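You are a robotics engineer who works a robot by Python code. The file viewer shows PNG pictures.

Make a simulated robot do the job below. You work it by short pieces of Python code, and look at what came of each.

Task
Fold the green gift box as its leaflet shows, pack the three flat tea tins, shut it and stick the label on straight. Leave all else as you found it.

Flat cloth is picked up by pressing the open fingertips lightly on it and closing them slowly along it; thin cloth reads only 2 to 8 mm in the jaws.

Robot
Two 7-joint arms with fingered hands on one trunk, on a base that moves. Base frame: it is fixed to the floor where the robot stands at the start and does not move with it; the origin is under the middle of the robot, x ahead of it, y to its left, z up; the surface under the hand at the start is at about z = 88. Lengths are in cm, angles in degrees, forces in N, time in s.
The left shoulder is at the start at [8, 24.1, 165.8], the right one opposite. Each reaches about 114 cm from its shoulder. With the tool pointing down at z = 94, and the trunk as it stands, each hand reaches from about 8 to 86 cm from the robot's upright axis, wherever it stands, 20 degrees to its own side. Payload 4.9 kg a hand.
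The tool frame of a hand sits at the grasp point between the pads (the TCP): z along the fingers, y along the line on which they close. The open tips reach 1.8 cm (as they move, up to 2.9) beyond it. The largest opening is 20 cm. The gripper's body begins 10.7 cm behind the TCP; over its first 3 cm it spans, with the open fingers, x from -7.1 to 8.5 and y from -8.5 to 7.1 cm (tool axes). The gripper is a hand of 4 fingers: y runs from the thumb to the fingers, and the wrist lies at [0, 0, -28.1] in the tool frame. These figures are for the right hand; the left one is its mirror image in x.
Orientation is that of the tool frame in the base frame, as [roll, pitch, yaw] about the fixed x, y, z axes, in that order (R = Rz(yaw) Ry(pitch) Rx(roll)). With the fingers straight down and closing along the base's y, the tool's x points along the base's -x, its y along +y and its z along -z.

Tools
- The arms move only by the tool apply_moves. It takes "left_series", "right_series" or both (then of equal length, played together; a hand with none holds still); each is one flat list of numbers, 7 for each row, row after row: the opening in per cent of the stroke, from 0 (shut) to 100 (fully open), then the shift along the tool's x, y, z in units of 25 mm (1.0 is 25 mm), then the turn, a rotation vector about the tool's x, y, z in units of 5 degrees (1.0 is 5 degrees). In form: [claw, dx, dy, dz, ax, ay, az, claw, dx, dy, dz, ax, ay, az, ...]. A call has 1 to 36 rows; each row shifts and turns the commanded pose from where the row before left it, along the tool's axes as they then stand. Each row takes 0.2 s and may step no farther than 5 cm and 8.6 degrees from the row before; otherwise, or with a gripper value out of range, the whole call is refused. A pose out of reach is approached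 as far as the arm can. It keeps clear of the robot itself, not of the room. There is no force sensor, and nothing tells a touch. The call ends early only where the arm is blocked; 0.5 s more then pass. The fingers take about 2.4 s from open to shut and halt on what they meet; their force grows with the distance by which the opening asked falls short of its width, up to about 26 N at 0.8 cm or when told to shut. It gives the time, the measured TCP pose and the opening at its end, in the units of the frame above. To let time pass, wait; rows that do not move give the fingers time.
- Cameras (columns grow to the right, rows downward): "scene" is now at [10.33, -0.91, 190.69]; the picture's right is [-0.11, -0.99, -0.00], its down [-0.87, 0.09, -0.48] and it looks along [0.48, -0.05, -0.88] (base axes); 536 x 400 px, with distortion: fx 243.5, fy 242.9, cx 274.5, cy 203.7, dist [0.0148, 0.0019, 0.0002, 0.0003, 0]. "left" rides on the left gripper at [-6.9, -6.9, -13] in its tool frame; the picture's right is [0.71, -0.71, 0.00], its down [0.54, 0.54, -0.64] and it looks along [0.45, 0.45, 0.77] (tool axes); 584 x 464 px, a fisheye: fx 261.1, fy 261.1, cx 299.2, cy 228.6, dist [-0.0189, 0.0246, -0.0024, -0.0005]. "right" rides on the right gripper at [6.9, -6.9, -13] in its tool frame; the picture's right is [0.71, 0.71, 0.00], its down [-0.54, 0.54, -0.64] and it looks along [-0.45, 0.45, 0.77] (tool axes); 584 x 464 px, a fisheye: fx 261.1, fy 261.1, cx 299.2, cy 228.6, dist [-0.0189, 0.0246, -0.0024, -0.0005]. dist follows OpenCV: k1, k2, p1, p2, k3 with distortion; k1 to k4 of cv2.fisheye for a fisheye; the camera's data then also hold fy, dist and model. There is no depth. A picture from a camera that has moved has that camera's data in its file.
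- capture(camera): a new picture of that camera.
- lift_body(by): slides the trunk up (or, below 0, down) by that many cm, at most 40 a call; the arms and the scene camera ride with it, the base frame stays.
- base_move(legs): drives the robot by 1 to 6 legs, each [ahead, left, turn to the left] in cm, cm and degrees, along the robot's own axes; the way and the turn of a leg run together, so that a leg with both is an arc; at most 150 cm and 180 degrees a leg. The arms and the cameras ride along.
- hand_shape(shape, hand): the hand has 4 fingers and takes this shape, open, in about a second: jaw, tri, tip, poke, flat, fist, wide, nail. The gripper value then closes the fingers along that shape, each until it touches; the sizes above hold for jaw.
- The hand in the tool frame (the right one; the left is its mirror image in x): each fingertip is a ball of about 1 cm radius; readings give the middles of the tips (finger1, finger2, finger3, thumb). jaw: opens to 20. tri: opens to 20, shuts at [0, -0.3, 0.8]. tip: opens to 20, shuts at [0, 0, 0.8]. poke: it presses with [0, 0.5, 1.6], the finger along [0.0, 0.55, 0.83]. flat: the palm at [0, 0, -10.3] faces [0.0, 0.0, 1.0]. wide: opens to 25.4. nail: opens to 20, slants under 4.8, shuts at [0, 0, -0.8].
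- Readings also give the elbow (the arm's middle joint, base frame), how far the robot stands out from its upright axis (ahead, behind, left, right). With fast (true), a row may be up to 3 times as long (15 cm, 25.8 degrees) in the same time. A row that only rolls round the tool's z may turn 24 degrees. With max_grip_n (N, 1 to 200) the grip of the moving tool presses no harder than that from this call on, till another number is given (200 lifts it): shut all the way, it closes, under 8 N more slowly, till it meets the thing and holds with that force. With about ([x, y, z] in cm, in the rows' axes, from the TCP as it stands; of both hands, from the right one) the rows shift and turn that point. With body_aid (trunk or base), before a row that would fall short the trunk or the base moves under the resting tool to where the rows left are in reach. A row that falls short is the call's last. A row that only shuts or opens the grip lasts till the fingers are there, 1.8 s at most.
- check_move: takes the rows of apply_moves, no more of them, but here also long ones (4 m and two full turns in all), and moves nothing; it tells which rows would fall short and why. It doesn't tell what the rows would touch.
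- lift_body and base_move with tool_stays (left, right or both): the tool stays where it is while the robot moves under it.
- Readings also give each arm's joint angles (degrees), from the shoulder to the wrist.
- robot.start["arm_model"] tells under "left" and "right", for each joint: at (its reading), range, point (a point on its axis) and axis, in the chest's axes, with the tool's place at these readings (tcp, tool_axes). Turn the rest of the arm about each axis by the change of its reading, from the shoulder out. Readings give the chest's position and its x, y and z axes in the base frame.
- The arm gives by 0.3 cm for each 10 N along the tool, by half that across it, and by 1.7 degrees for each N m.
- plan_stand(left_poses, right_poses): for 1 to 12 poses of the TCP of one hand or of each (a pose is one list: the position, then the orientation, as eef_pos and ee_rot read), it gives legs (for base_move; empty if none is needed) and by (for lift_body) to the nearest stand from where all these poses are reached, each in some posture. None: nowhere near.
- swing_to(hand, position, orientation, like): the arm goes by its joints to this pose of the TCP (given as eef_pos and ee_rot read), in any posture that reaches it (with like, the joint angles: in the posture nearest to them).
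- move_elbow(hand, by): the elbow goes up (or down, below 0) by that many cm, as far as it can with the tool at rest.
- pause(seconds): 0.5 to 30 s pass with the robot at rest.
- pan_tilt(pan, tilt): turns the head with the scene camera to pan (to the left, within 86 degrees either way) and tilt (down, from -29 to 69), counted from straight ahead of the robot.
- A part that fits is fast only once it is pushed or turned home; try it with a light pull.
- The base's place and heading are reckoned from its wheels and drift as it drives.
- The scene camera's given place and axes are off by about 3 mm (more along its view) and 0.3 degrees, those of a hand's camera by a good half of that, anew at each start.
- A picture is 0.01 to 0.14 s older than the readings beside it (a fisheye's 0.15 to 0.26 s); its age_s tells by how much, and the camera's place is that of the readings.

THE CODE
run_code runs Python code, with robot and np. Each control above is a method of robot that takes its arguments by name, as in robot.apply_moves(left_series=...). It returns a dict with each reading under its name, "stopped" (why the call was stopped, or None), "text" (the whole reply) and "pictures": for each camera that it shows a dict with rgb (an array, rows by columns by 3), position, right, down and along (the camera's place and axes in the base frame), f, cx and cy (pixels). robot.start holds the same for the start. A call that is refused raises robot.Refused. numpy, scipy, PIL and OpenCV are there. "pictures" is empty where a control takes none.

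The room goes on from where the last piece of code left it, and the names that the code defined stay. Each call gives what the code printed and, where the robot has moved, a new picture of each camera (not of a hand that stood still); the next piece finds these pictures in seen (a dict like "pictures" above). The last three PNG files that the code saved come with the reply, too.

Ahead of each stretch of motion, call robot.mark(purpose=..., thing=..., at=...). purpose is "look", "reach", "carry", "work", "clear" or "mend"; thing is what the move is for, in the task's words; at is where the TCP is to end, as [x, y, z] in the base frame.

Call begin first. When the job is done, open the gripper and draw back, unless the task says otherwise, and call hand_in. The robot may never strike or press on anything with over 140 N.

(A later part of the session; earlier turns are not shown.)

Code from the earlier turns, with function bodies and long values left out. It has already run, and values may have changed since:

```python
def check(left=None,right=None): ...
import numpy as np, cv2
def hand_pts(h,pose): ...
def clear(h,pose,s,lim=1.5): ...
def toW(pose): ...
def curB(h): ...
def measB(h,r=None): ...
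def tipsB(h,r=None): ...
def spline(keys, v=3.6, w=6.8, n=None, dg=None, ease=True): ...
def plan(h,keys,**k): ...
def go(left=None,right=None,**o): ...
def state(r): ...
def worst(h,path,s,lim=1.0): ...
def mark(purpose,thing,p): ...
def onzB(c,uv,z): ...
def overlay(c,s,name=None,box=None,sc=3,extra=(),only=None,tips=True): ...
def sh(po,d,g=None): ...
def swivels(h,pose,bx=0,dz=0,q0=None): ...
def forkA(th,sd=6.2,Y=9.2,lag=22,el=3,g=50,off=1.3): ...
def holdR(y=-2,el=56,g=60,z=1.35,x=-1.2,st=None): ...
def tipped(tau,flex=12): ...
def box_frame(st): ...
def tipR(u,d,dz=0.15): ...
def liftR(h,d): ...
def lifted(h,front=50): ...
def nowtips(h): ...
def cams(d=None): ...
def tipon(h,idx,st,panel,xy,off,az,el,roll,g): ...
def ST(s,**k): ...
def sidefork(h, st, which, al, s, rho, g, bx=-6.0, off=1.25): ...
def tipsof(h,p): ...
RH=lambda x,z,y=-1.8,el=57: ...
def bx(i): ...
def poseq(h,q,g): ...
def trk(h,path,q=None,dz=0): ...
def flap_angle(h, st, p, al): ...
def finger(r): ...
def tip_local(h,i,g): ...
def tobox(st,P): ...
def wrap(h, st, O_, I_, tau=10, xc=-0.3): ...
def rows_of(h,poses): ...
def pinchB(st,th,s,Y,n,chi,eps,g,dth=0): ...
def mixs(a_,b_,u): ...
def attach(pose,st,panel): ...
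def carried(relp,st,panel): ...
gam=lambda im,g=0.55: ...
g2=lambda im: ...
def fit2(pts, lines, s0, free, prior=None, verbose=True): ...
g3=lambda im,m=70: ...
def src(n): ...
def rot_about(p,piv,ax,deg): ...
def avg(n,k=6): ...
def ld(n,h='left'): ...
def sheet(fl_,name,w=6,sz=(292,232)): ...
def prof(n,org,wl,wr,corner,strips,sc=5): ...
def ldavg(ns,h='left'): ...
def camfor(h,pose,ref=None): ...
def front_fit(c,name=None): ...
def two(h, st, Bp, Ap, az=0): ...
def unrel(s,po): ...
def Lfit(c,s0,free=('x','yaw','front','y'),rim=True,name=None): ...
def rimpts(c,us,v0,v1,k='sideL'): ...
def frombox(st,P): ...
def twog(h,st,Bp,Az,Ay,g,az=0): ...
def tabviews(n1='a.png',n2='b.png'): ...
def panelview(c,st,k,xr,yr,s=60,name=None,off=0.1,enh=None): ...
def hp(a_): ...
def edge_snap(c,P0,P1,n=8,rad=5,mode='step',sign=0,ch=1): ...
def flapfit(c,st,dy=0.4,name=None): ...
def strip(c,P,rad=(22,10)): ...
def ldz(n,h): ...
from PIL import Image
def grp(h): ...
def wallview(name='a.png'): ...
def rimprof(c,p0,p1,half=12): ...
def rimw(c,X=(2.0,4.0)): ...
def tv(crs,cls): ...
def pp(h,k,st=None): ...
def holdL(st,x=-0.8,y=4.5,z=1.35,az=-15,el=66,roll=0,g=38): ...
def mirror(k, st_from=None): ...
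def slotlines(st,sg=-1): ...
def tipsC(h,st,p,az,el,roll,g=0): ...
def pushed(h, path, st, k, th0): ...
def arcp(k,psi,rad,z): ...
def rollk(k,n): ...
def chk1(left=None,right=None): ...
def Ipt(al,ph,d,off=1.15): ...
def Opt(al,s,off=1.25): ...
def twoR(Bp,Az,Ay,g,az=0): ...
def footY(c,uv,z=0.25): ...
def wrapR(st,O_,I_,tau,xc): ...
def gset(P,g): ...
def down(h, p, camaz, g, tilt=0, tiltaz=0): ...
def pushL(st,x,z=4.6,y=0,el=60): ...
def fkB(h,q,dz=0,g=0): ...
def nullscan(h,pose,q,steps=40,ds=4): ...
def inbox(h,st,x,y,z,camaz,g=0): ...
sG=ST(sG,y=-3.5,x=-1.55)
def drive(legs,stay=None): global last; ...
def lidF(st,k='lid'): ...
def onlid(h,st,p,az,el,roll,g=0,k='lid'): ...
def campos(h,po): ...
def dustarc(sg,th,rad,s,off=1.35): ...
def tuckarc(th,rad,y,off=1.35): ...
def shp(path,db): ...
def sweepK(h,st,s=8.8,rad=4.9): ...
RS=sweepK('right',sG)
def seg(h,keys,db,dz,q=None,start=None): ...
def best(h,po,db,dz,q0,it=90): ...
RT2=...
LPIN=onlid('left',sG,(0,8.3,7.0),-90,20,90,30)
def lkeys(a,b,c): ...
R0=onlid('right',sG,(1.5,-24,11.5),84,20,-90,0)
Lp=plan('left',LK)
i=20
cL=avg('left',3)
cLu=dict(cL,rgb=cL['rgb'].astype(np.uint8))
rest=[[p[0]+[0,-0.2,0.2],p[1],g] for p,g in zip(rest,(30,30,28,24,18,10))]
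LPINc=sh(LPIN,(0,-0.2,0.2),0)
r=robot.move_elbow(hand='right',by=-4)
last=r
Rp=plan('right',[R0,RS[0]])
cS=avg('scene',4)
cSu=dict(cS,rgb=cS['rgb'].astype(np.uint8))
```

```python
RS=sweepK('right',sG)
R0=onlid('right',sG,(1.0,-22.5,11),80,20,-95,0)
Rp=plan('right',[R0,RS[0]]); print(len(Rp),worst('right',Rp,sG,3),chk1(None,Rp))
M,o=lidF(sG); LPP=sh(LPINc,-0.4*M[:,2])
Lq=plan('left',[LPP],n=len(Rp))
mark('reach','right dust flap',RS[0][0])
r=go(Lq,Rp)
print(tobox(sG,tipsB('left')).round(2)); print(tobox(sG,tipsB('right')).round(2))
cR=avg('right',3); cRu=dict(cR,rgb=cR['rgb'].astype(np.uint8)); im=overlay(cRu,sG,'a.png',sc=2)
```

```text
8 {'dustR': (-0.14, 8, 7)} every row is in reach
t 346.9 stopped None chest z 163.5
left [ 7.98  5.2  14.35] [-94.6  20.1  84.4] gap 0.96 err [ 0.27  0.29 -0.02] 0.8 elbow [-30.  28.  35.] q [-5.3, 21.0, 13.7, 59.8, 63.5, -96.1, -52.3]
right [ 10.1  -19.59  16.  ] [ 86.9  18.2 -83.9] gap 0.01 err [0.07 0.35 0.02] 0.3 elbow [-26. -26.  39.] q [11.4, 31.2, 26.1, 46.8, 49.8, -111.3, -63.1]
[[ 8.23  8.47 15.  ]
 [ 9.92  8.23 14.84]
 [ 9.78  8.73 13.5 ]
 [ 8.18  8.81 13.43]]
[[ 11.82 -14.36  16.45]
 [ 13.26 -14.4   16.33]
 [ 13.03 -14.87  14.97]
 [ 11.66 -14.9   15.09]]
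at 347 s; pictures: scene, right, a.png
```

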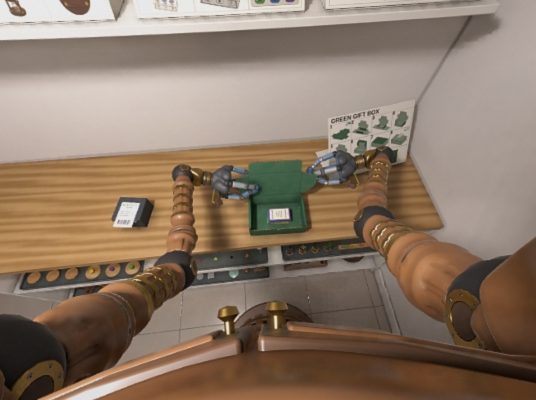

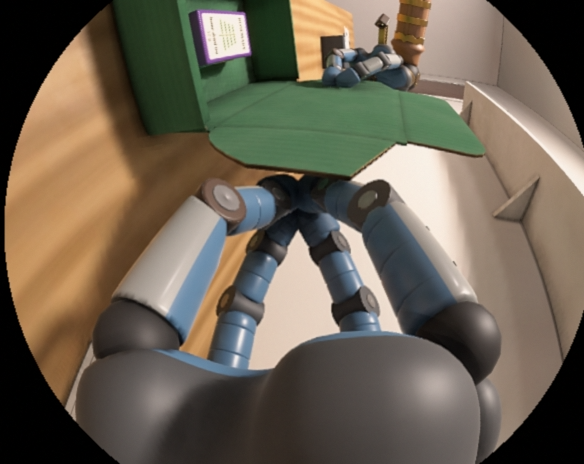

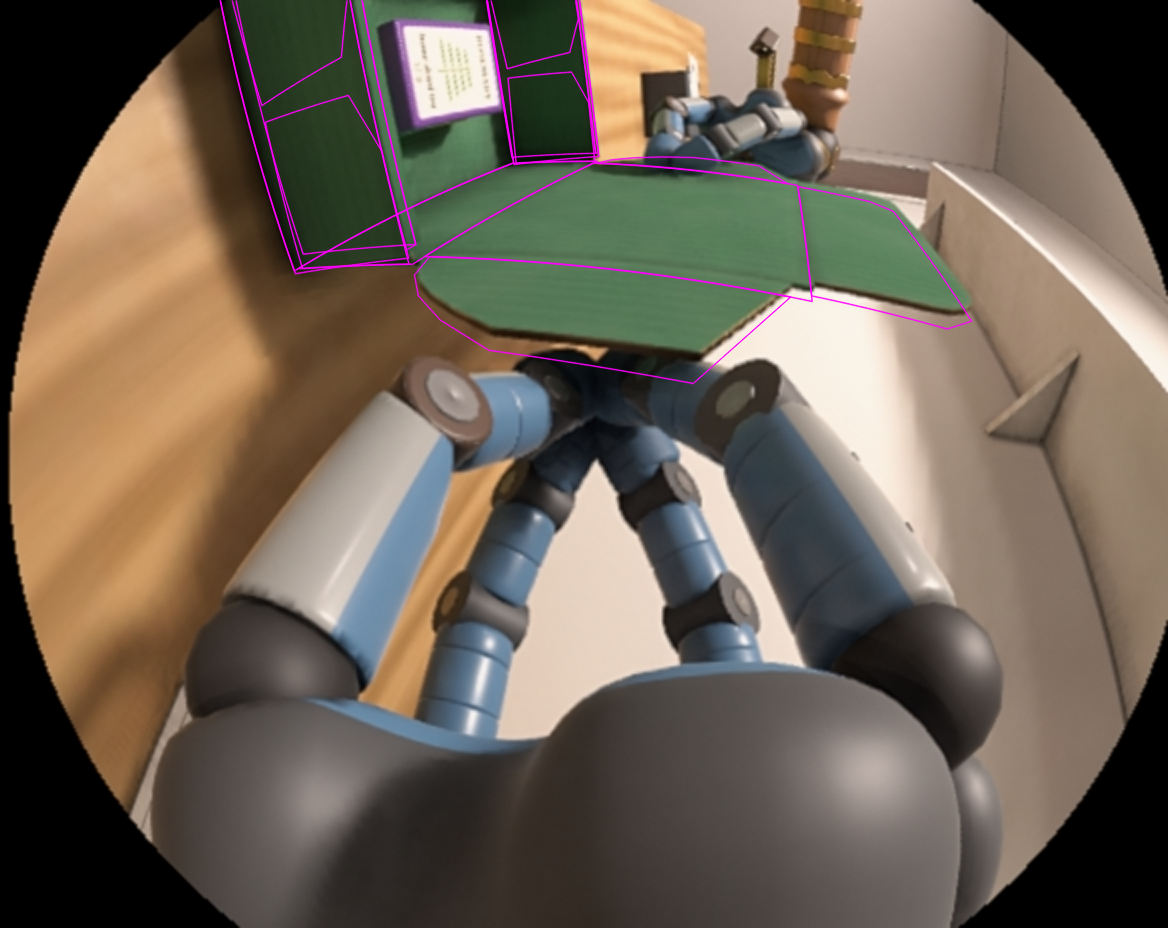

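```python
Rp=plan('right',RS[1:4],v=2.0,w=5); print(len(Rp),pushed('right',Rp,sG,'dustR',0),chk1(None,Rp))
mark('work','right dust flap',RS[5][0])
r=go(None,Rp)
def look(st,cams_=('scene','right','left'),box=(190,130,370,270),sc=5,only=None):
    out={}
    for n,f in zip(cams_,'abc'):
        c=avg(n,3); c=dict(c,rgb=c['rgb'].astype(np.uint8)); out[n]=c
        overlay(c,st,f+'.png',box=box if n=='scene' else None,sc=sc if n=='scene' else 2,only=only)
    return out
C=look(ST(sG,dustR=92))
```

```text
7 [7, 20, 36, 50, 64, 77, 89] every row is in reach
t 348.8 stopped None chest z 163.47
left [ 7.78  5.23 14.22] [-95.8  19.8  84.4] gap 1.06 err [ 0.07  0.32 -0.15] 1.4 elbow [-30.  28.  36.] q [-4.9, 21.9, 13.4, 58.2, 63.2, -97.1, -53.3]
right [  1.84 -16.6   17.12] [ 63.2  22.8 -83.7] gap 0.01 err [0.19 0.35 0.22] 0.6 elbow [-47. -21.  31.] q [-4.5, 0.2, 30.5, 91.9, 67.1, -91.0, -37.0]
at 349 s; pictures: scene, right, a.png, b.png, c.png
```

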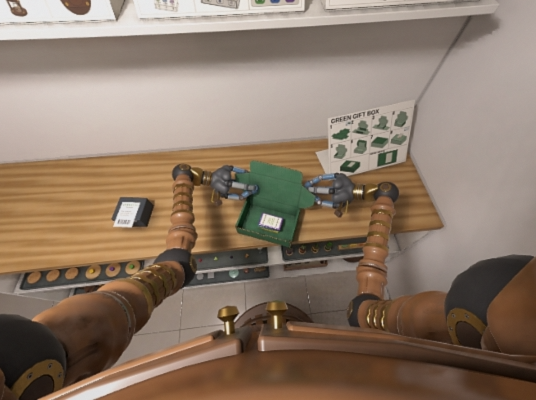

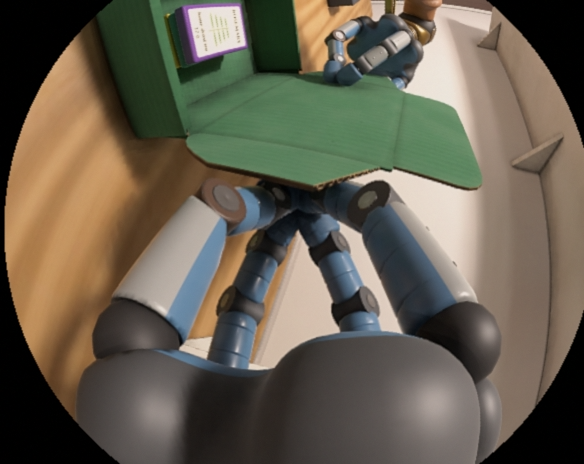

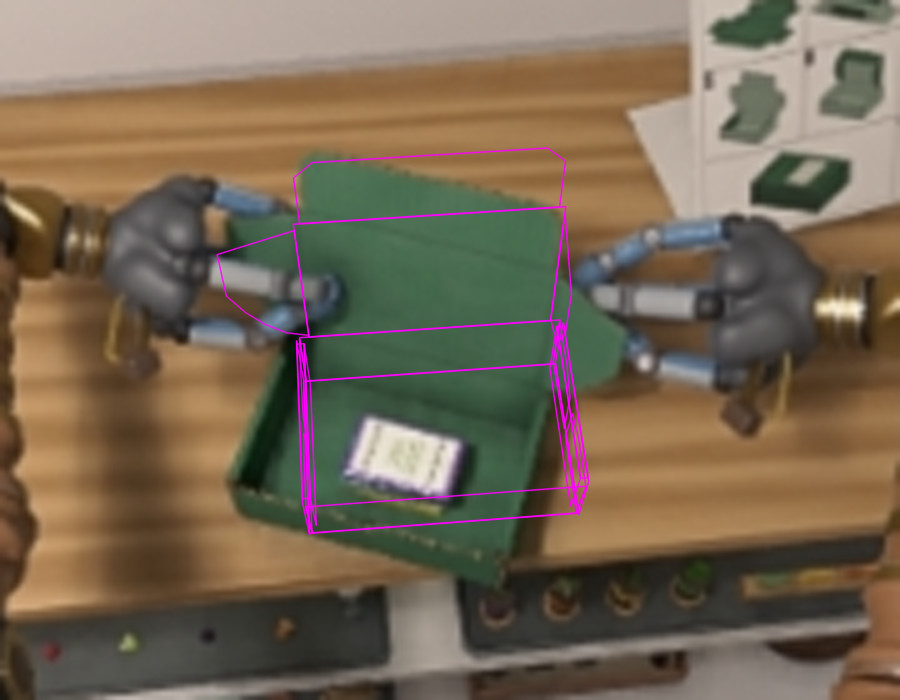

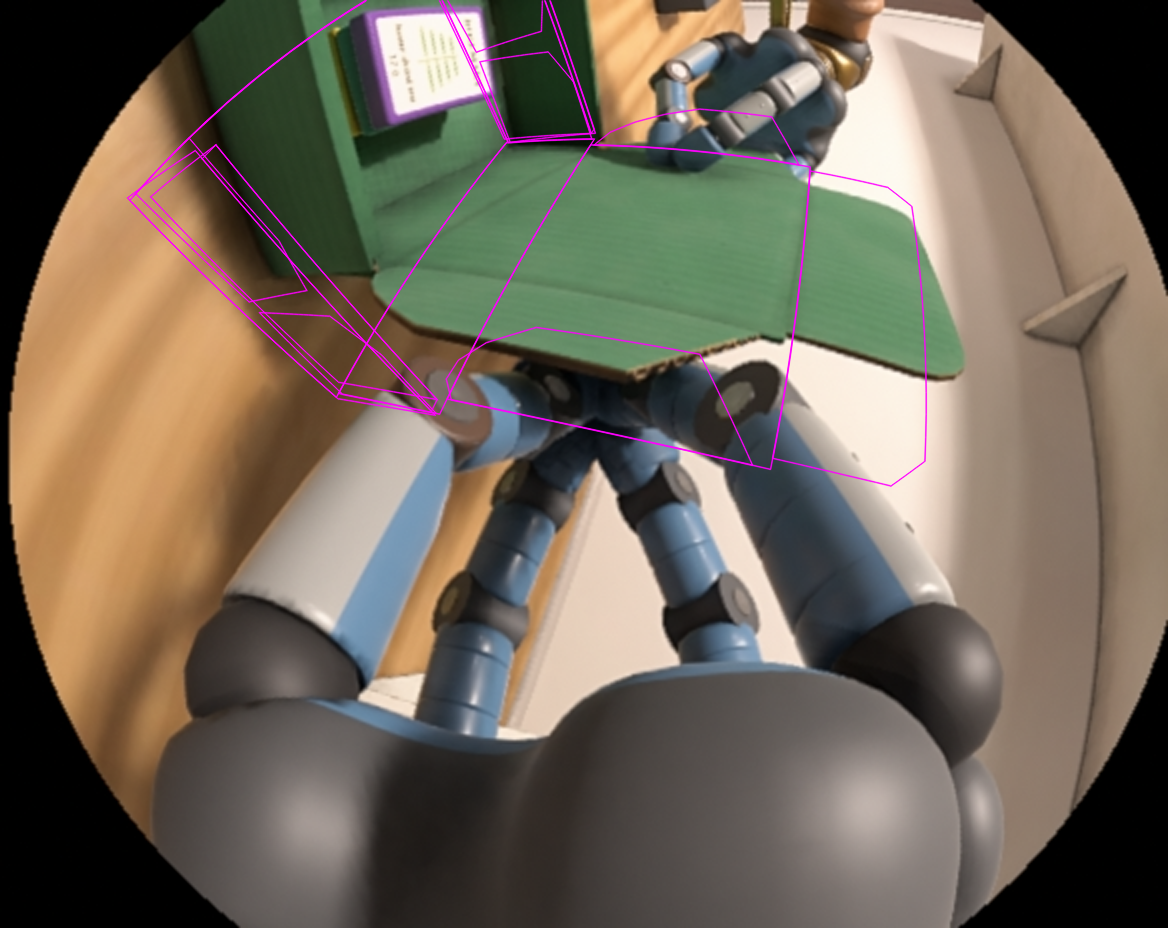

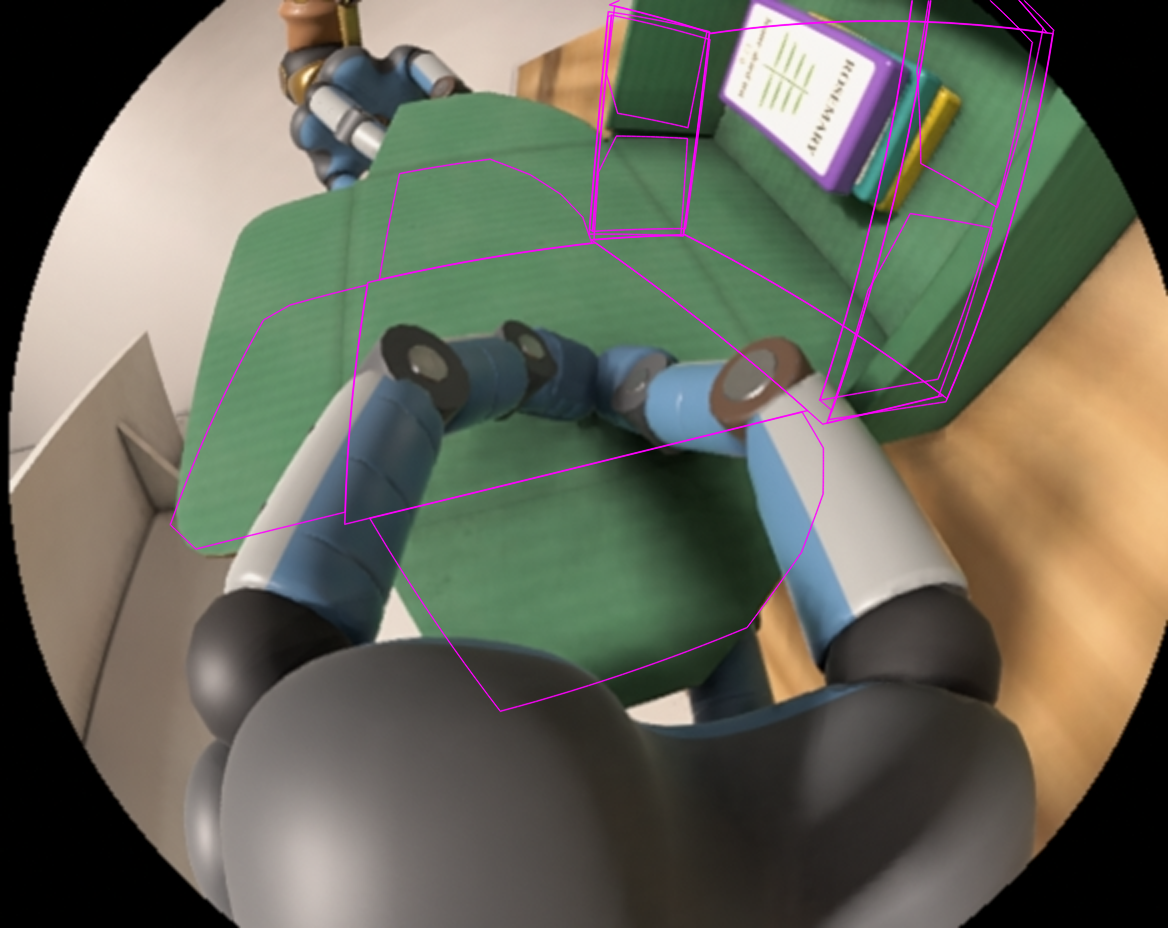

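```python
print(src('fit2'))
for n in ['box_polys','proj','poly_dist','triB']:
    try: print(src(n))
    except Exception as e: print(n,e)
Image.fromarray(C['scene']['rgb'][150:260,220:330]).resize((1100,1100),Image.BICUBIC).save('a.png')
print(tobox(sG,tipsB('left')).round(2),last['left_fingertips'],last['right_fingertips'])
```

```text
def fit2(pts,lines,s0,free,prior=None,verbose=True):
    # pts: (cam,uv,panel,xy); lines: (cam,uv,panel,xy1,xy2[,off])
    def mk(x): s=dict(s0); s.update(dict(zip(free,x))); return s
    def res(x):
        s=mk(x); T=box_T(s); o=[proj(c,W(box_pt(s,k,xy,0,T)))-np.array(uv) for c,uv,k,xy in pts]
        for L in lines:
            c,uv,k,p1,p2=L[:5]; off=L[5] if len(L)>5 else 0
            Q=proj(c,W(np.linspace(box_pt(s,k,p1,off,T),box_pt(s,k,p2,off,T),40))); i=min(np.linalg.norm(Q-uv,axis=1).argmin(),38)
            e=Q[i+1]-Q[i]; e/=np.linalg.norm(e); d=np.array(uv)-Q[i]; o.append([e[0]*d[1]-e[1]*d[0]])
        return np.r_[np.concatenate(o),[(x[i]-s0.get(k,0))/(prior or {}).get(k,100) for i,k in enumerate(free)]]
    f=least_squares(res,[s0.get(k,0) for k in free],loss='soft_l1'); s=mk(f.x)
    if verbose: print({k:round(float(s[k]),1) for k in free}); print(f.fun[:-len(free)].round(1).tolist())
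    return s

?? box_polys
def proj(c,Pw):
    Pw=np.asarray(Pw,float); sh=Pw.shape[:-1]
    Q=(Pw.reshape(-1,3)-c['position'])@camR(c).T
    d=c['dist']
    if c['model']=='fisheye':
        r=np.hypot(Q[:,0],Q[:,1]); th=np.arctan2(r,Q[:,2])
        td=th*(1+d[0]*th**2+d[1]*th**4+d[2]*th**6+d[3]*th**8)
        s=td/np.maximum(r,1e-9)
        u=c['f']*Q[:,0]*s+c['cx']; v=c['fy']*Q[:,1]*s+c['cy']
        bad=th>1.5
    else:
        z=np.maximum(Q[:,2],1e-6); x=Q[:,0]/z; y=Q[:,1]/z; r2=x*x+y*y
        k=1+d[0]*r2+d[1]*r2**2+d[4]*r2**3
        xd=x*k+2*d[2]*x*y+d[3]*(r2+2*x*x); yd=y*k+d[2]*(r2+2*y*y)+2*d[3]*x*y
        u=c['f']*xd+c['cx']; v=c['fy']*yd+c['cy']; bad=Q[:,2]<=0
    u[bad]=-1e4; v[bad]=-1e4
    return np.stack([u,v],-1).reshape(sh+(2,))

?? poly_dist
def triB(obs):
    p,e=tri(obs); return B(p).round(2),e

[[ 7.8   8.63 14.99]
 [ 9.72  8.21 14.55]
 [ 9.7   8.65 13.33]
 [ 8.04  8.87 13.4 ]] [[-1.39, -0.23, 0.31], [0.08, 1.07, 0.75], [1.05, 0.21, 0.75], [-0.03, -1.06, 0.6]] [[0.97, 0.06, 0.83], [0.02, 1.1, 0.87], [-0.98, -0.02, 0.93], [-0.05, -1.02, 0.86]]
at 349 s; pictures: a.png
```

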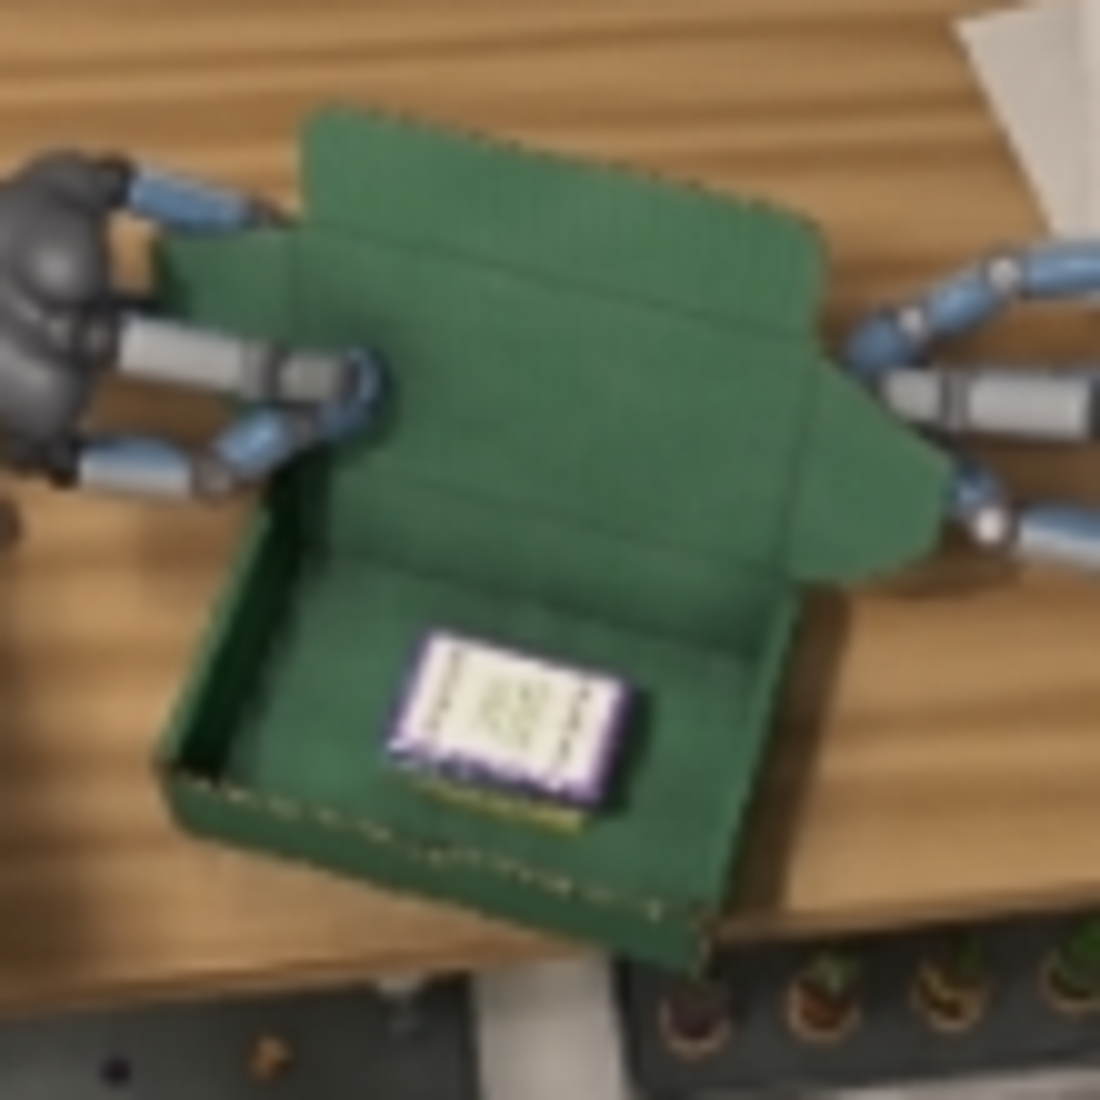

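```python
S_=lambda x,y,x0=220,y0=150,k=10:((x+.5)/k+x0-.5,(y+.5)/k+y0-.5)
H_=lambda x,y,k=2:((x+.5)/k-.5,(y+.5)/k-.5)
cs,cr,cl=C['scene'],C['right'],C['left']
pts=[(cs,S_(180,828),'front',(-7.6,11.65)),(cs,S_(695,972),'front',(-7.6,-11.65)),(cs,S_(157,765),'front',(-15,11.65)),(cs,S_(718,925),'front',(-15,-11.65)),
(cs,S_(300,222),'lid',(29.85,10.8)),(cs,S_(820,345),'lid',(29.85,-10.8)),(cs,S_(950,465),'dustR',(26.8,-17.2)),
(cr,H_(785,338),'tuck',(29.85,-10.3)),(cr,H_(632,375),'dustR',(26.8,-17.2)),(cr,H_(412,325),'dustR',(21.4,-17.2)),(cr,H_(372,268),'lid',(14.85,-10.8)),
(cl,H_(402,103),'dustR',(26.8,-17.2)),(cl,H_(485,93),'dustR',(21.4,-17.2)),(cl,H_(608,135),'lid',(14.85,-10.8))]
sH=fit2(pts,[],ST(sG,yaw=-22,x=-5,y=1,dustR=25),['x','y','yaw','lid','back','dustR'],prior={'back':2})
for n,f in zip(('scene','right','left'),'abc'): overlay(C[n],sH,f+'.png',box=(190,130,370,270) if n=='scene' else None,sc=5 if n=='scene' else 2)
print(clear('left',measB('left',last)[:2]+[0] if isinstance(measB('left',last),list) else None,sH,3)); print(clear('right',curB('right'),sH,3))
print(tobox(sH,tipsB('left')).round(2),tobox(sH,tipsB('right')).round(2))
```

```text
{'x': -3.8, 'y': 0.7, 'yaw': -23.0, 'lid': -7.0, 'back': 87.9, 'dustR': 19.9}
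[0.6, 0.4, 0.4, -0.4, 0.2, 1.2, -1.2, -0.3, -1.2, 0.2, 0.1, 0.2, 0.2, 1.0, -2.5, 0.5, -5.8, -0.3, -0.7, 0.0, 9.2, -0.3, 1.5, 1.8, 2.1, -0.6, 3.7, 4.6]
{'lid': (-0.6, 41), 'dustL': (-0.13, 3)}
{'lid': (1.84, 13), 'dustR': (0.28, 8)}
[[ 8.02  7.79 14.99]
 [ 9.97  8.06 14.55]
 [ 9.8   8.46 13.33]
 [ 8.16  8.09 13.4 ]] [[ 11.45 -12.63  17.53]
 [ 12.85 -12.72  17.43]
 [ 12.56 -13.22  16.04]
 [ 11.21 -13.16  16.16]]
at 349 s; pictures: a.png, b.png, c.png
```

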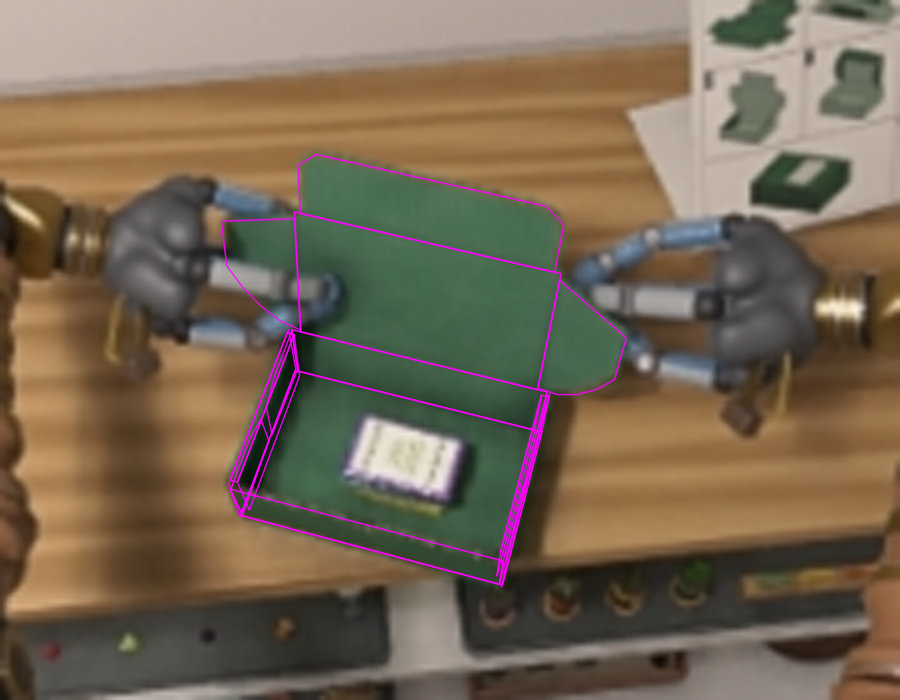

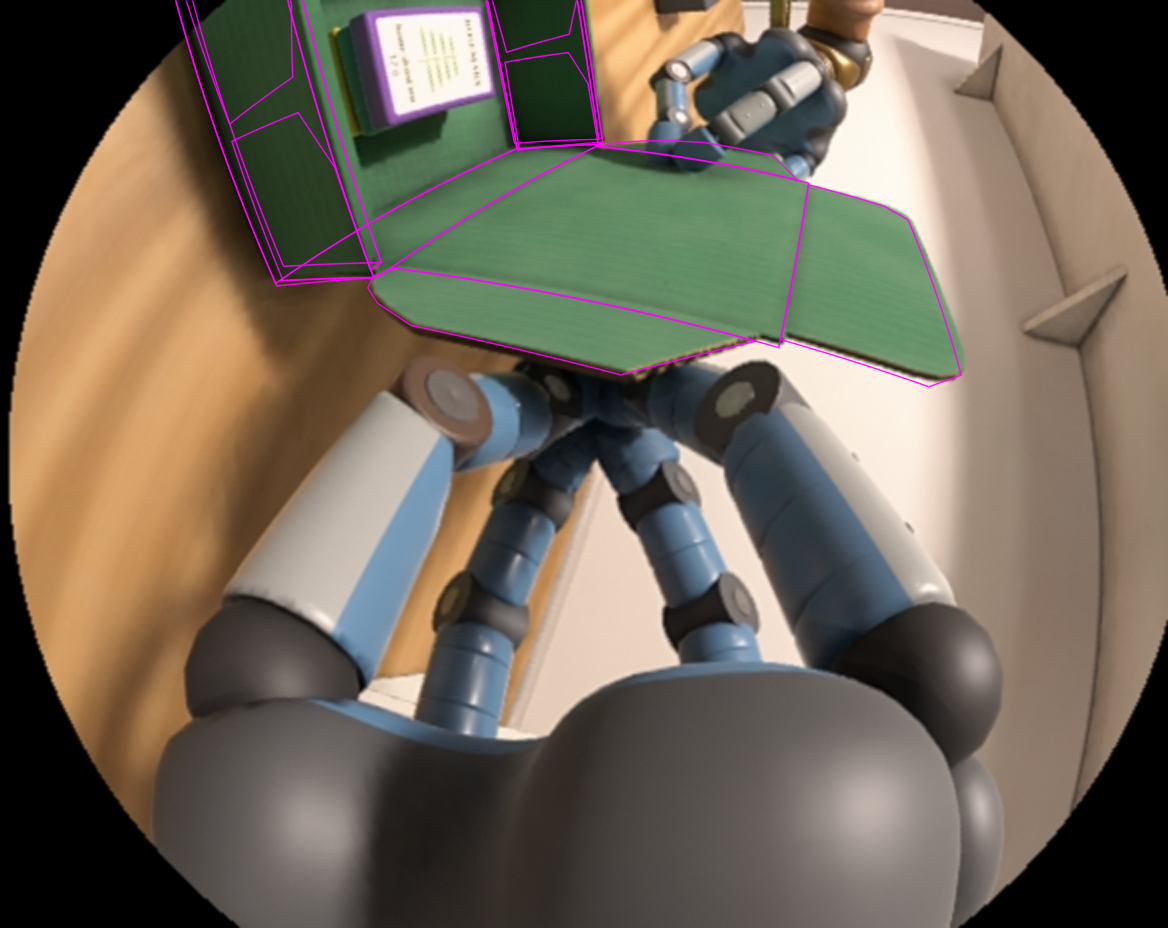

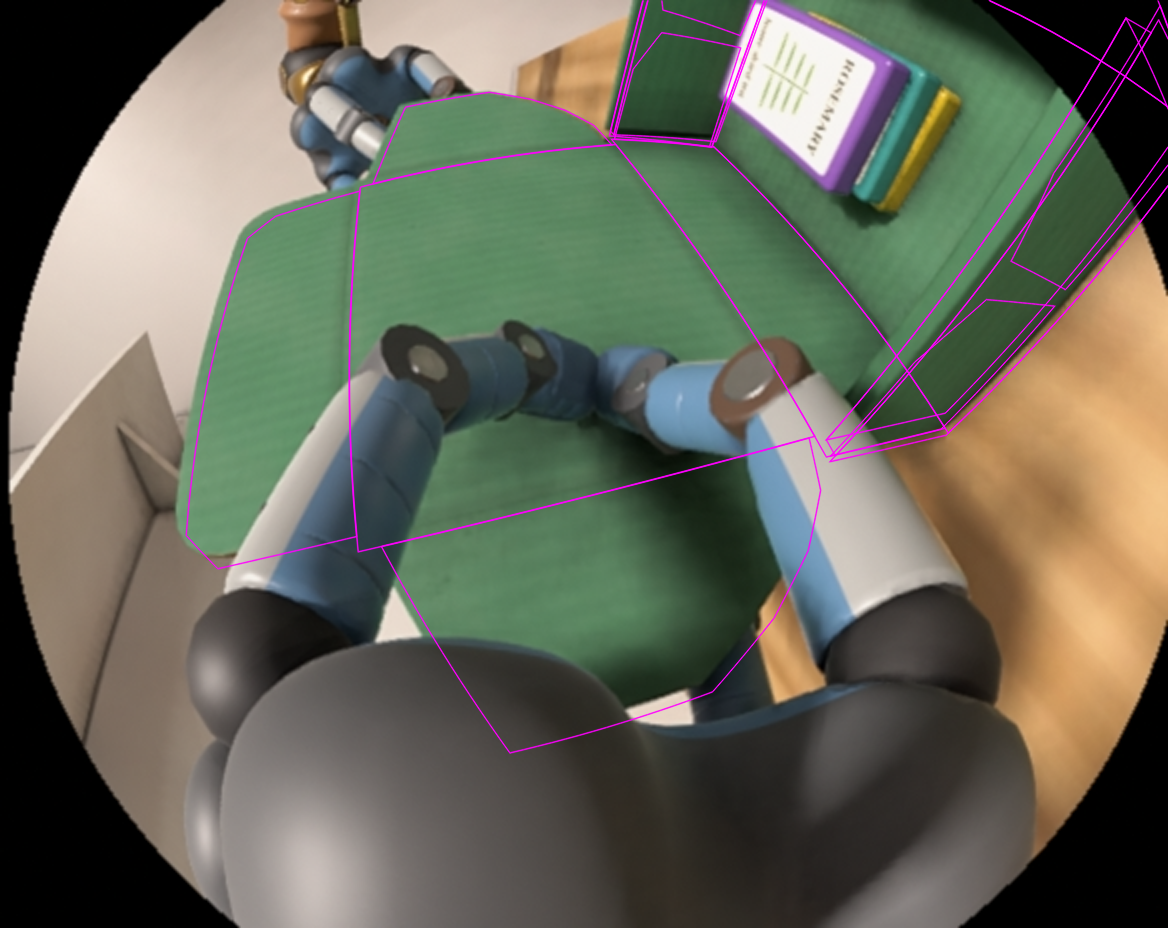

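```python
sHr=ST(sH,dustR=0)
K=[onlid('right',sH,(2.6,-16.8,8.8),87,20,-90,0),onlid('right',sH,(2.2,-20,8.8),88,20,-90,6),onlid('right',sH,(1.5,-21,8.8),88,20,-90,26)]
Rp=plan('right',K,v=2.2); print(len(Rp),[clear('right',p,sHr,1.5) for p in Rp],chk1(None,Rp))
mark('mend','right dust flap',K[-1][0])
r=go(None,Rp)
C=look(sHr)
print(last['left_fingertips'])
```

```text
5 [{'dustR': (-0.57, 8)}, {'dustR': (-0.14, 9)}, {'dustR': (0.81, 12)}, {'dustR': (1.48, 13)}, {}] every row is in reach
t 350.3 stopped None chest z 163.48
left [ 7.82  5.28 14.31] [-95.   20.1  84.4] gap 0.98 err [ 0.12  0.37 -0.06] 0.8 elbow [-30.  28.  35.] q [-5.1, 21.4, 13.6, 59.1, 63.3, -96.3, -52.7]
right [ -2.28 -23.22  16.12] [ 67.7  20.3 -80.4] gap 3.54 err [0.1  0.29 0.05] 0.7 elbow [-45. -22.  31.] q [2.6, 3.7, 35.3, 85.6, 66.4, -105.0, -42.6]
[[-1.18, -0.01, 0.39], [0.08, 1.07, 0.75], [1.16, 0.13, 0.71], [0.0, -1.15, 0.58]]
at 350 s; pictures: scene, right, a.png, b.png, c.png
```

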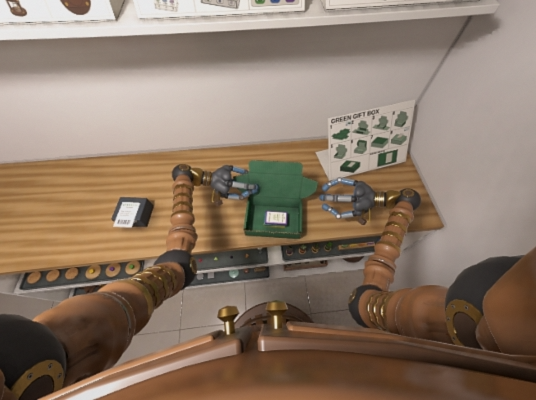

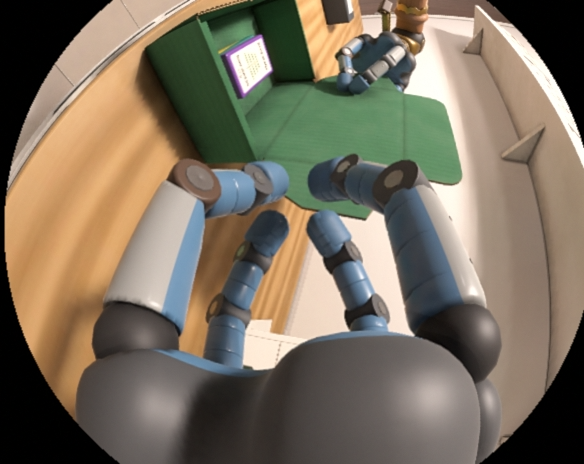

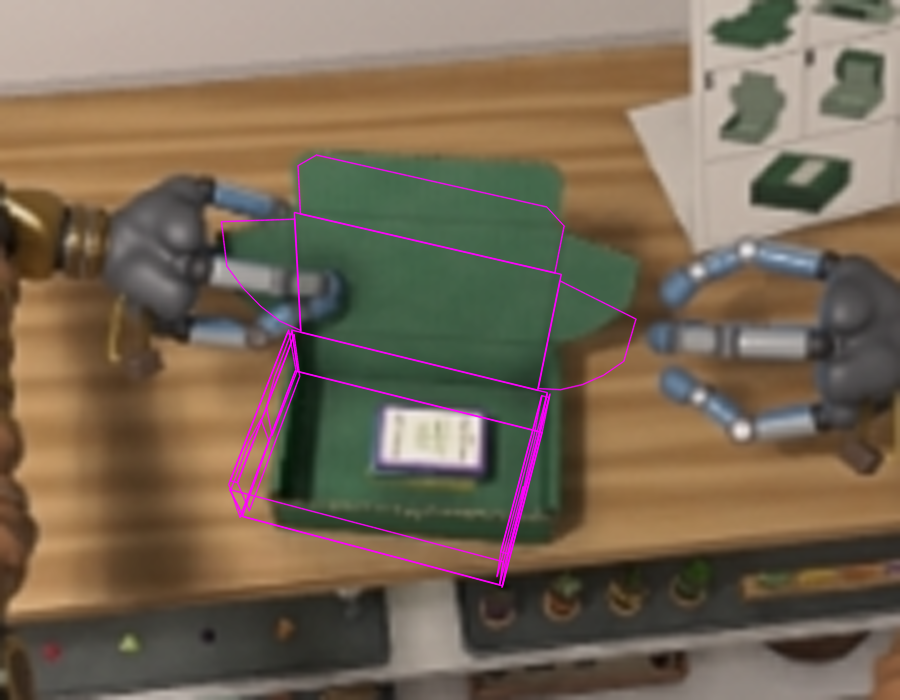

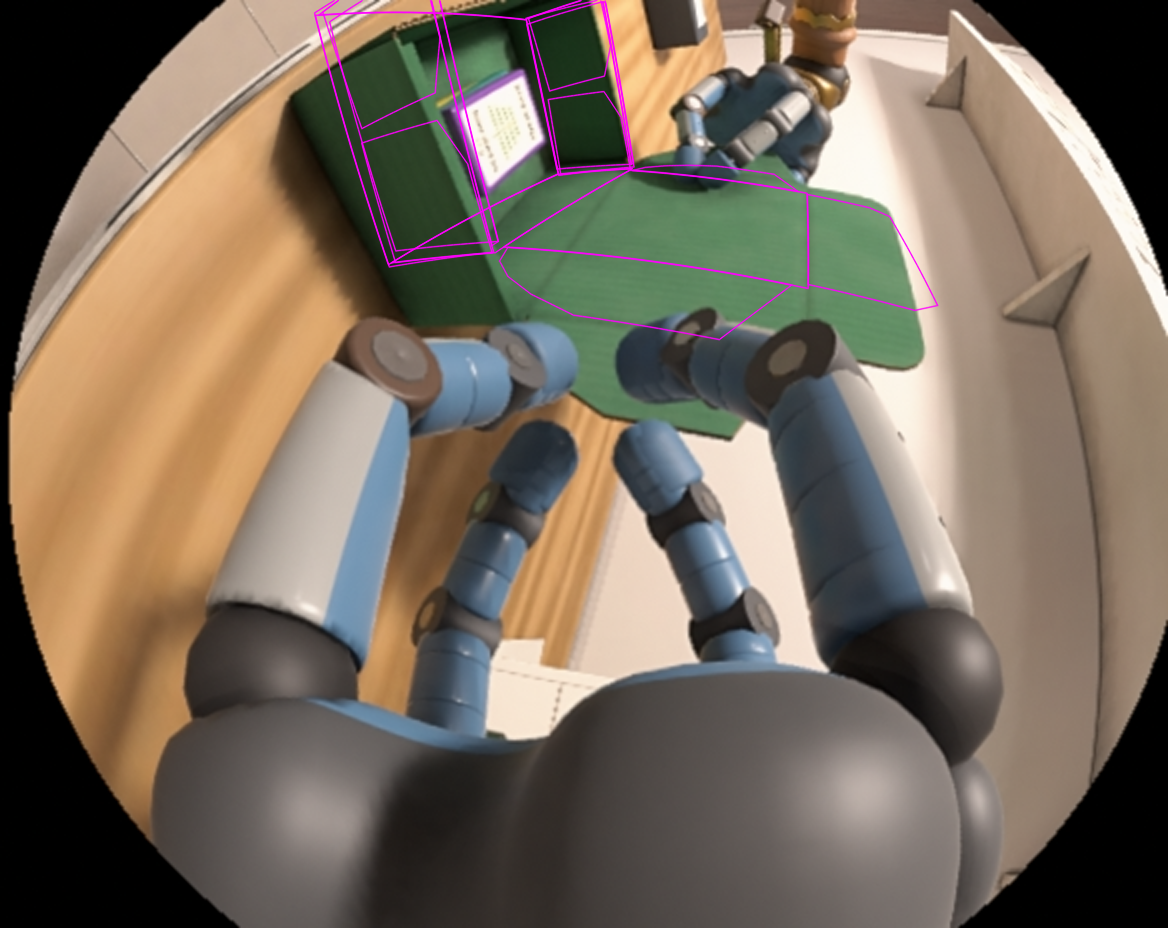

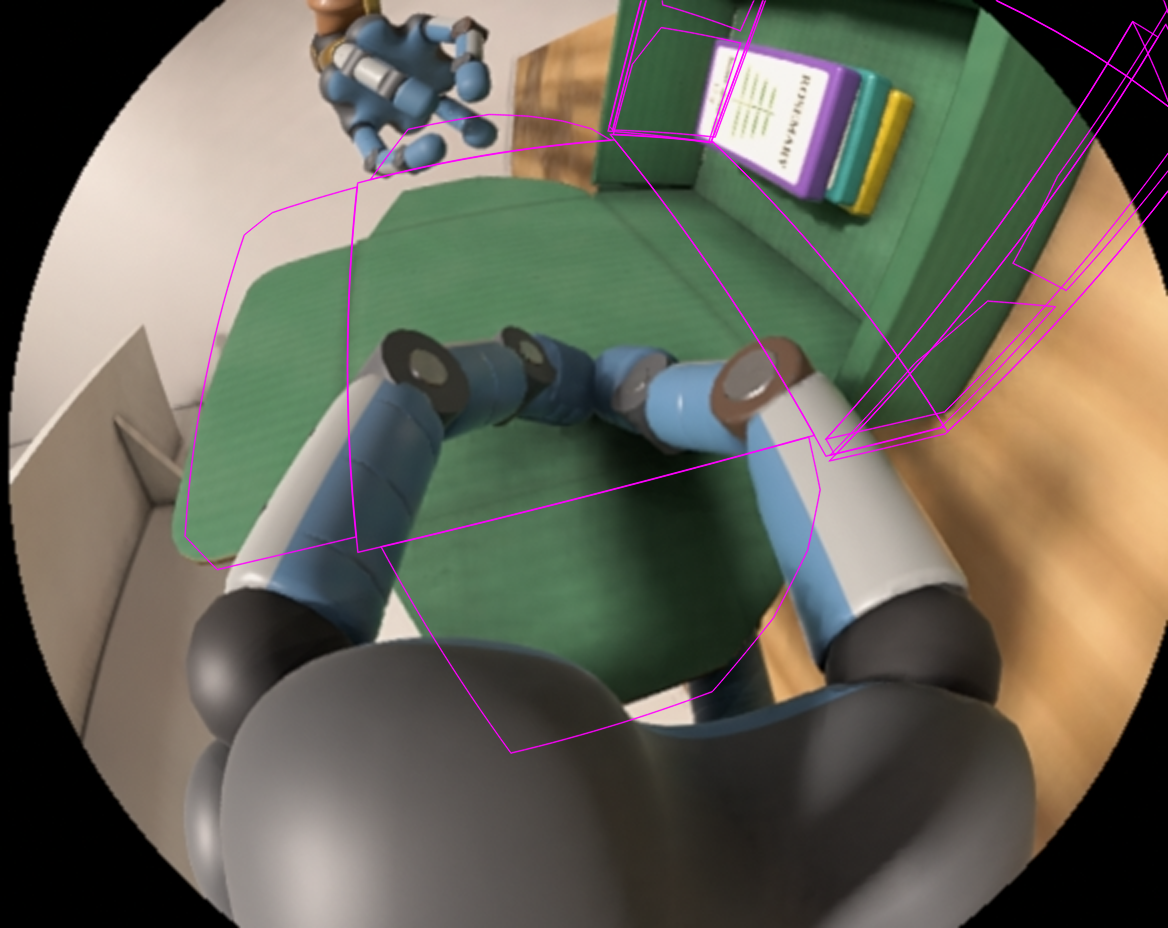

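```python
cs,cr,cl=C['scene'],C['right'],C['left']
S5=lambda x,y:S_(x,y,190,130,5)
pts=[(cs,S5(277,528),'front',(-7.6,11.65)),(cs,S5(549,541),'front',(-7.6,-11.65)),(cs,S5(637,260),'dustR',(26.8,-17.2)),
(cr,H_(735,437),'dustR',(26.8,-17.2)),(cr,H_(605,416),'dustR',(21.4,-17.2)),(cr,H_(292,97),'front',(-7.6,-11.65)),(cr,H_(397,28),'front',(-15,-11.65)),(cr,H_(632,168),'lid',(14.85,10.8)),
(cl,H_(403,190),'dustR',(26.8,-17.2)),(cl,H_(480,177),'dustR',(21.4,-17.2)),(cl,H_(596,192),'lid',(14.85,-10.8)),(cl,H_(358,240),'tuck',(29.85,-10.3))]
sI=fit2(pts,[],ST(sG,yaw=-9,x=-2,y=-2,dustR=0),['x','y','yaw','lid','back','dustR'],prior={'back':2,'dustR':2})
for n,f in zip(('scene','right','left'),'abc'): overlay(C[n],sI,f+'.png',box=(190,130,370,270) if n=='scene' else None,sc=5 if n=='scene' else 2)
def inlid(st,P,k='lid'):
    M,o=lidF(st,k); return ((np.array(P)-o)@M).round(2)
print(inlid(sI,tipsB('left')),inlid(sI,tipsB('right')))
```

```text
{'x': -2.7, 'y': -1.6, 'yaw': -11.4, 'lid': -3.7, 'back': 86.8, 'dustR': 2.0}
[0.5, 0.2, -0.8, 1.2, 0.8, 1.8, -4.0, 0.1, -2.9, -0.1, 0.9, -0.4, -0.2, 0.6, -2.3, -0.3, 2.1, 0.4, 1.4, 0.1, 2.5, 1.9, 1.1, -0.5]
[[-0.66  8.11  7.67]
 [ 1.03  8.05  7.47]
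 [ 1.08  8.57  6.13]
 [-0.65  8.48  6.05]] [[ -5.8  -19.16   9.96]
 [ -1.92 -20.18   9.89]
 [ -2.52 -21.41   6.13]
 [ -6.3  -20.35   6.19]]
at 350 s; pictures: a.png, b.png, c.png
```

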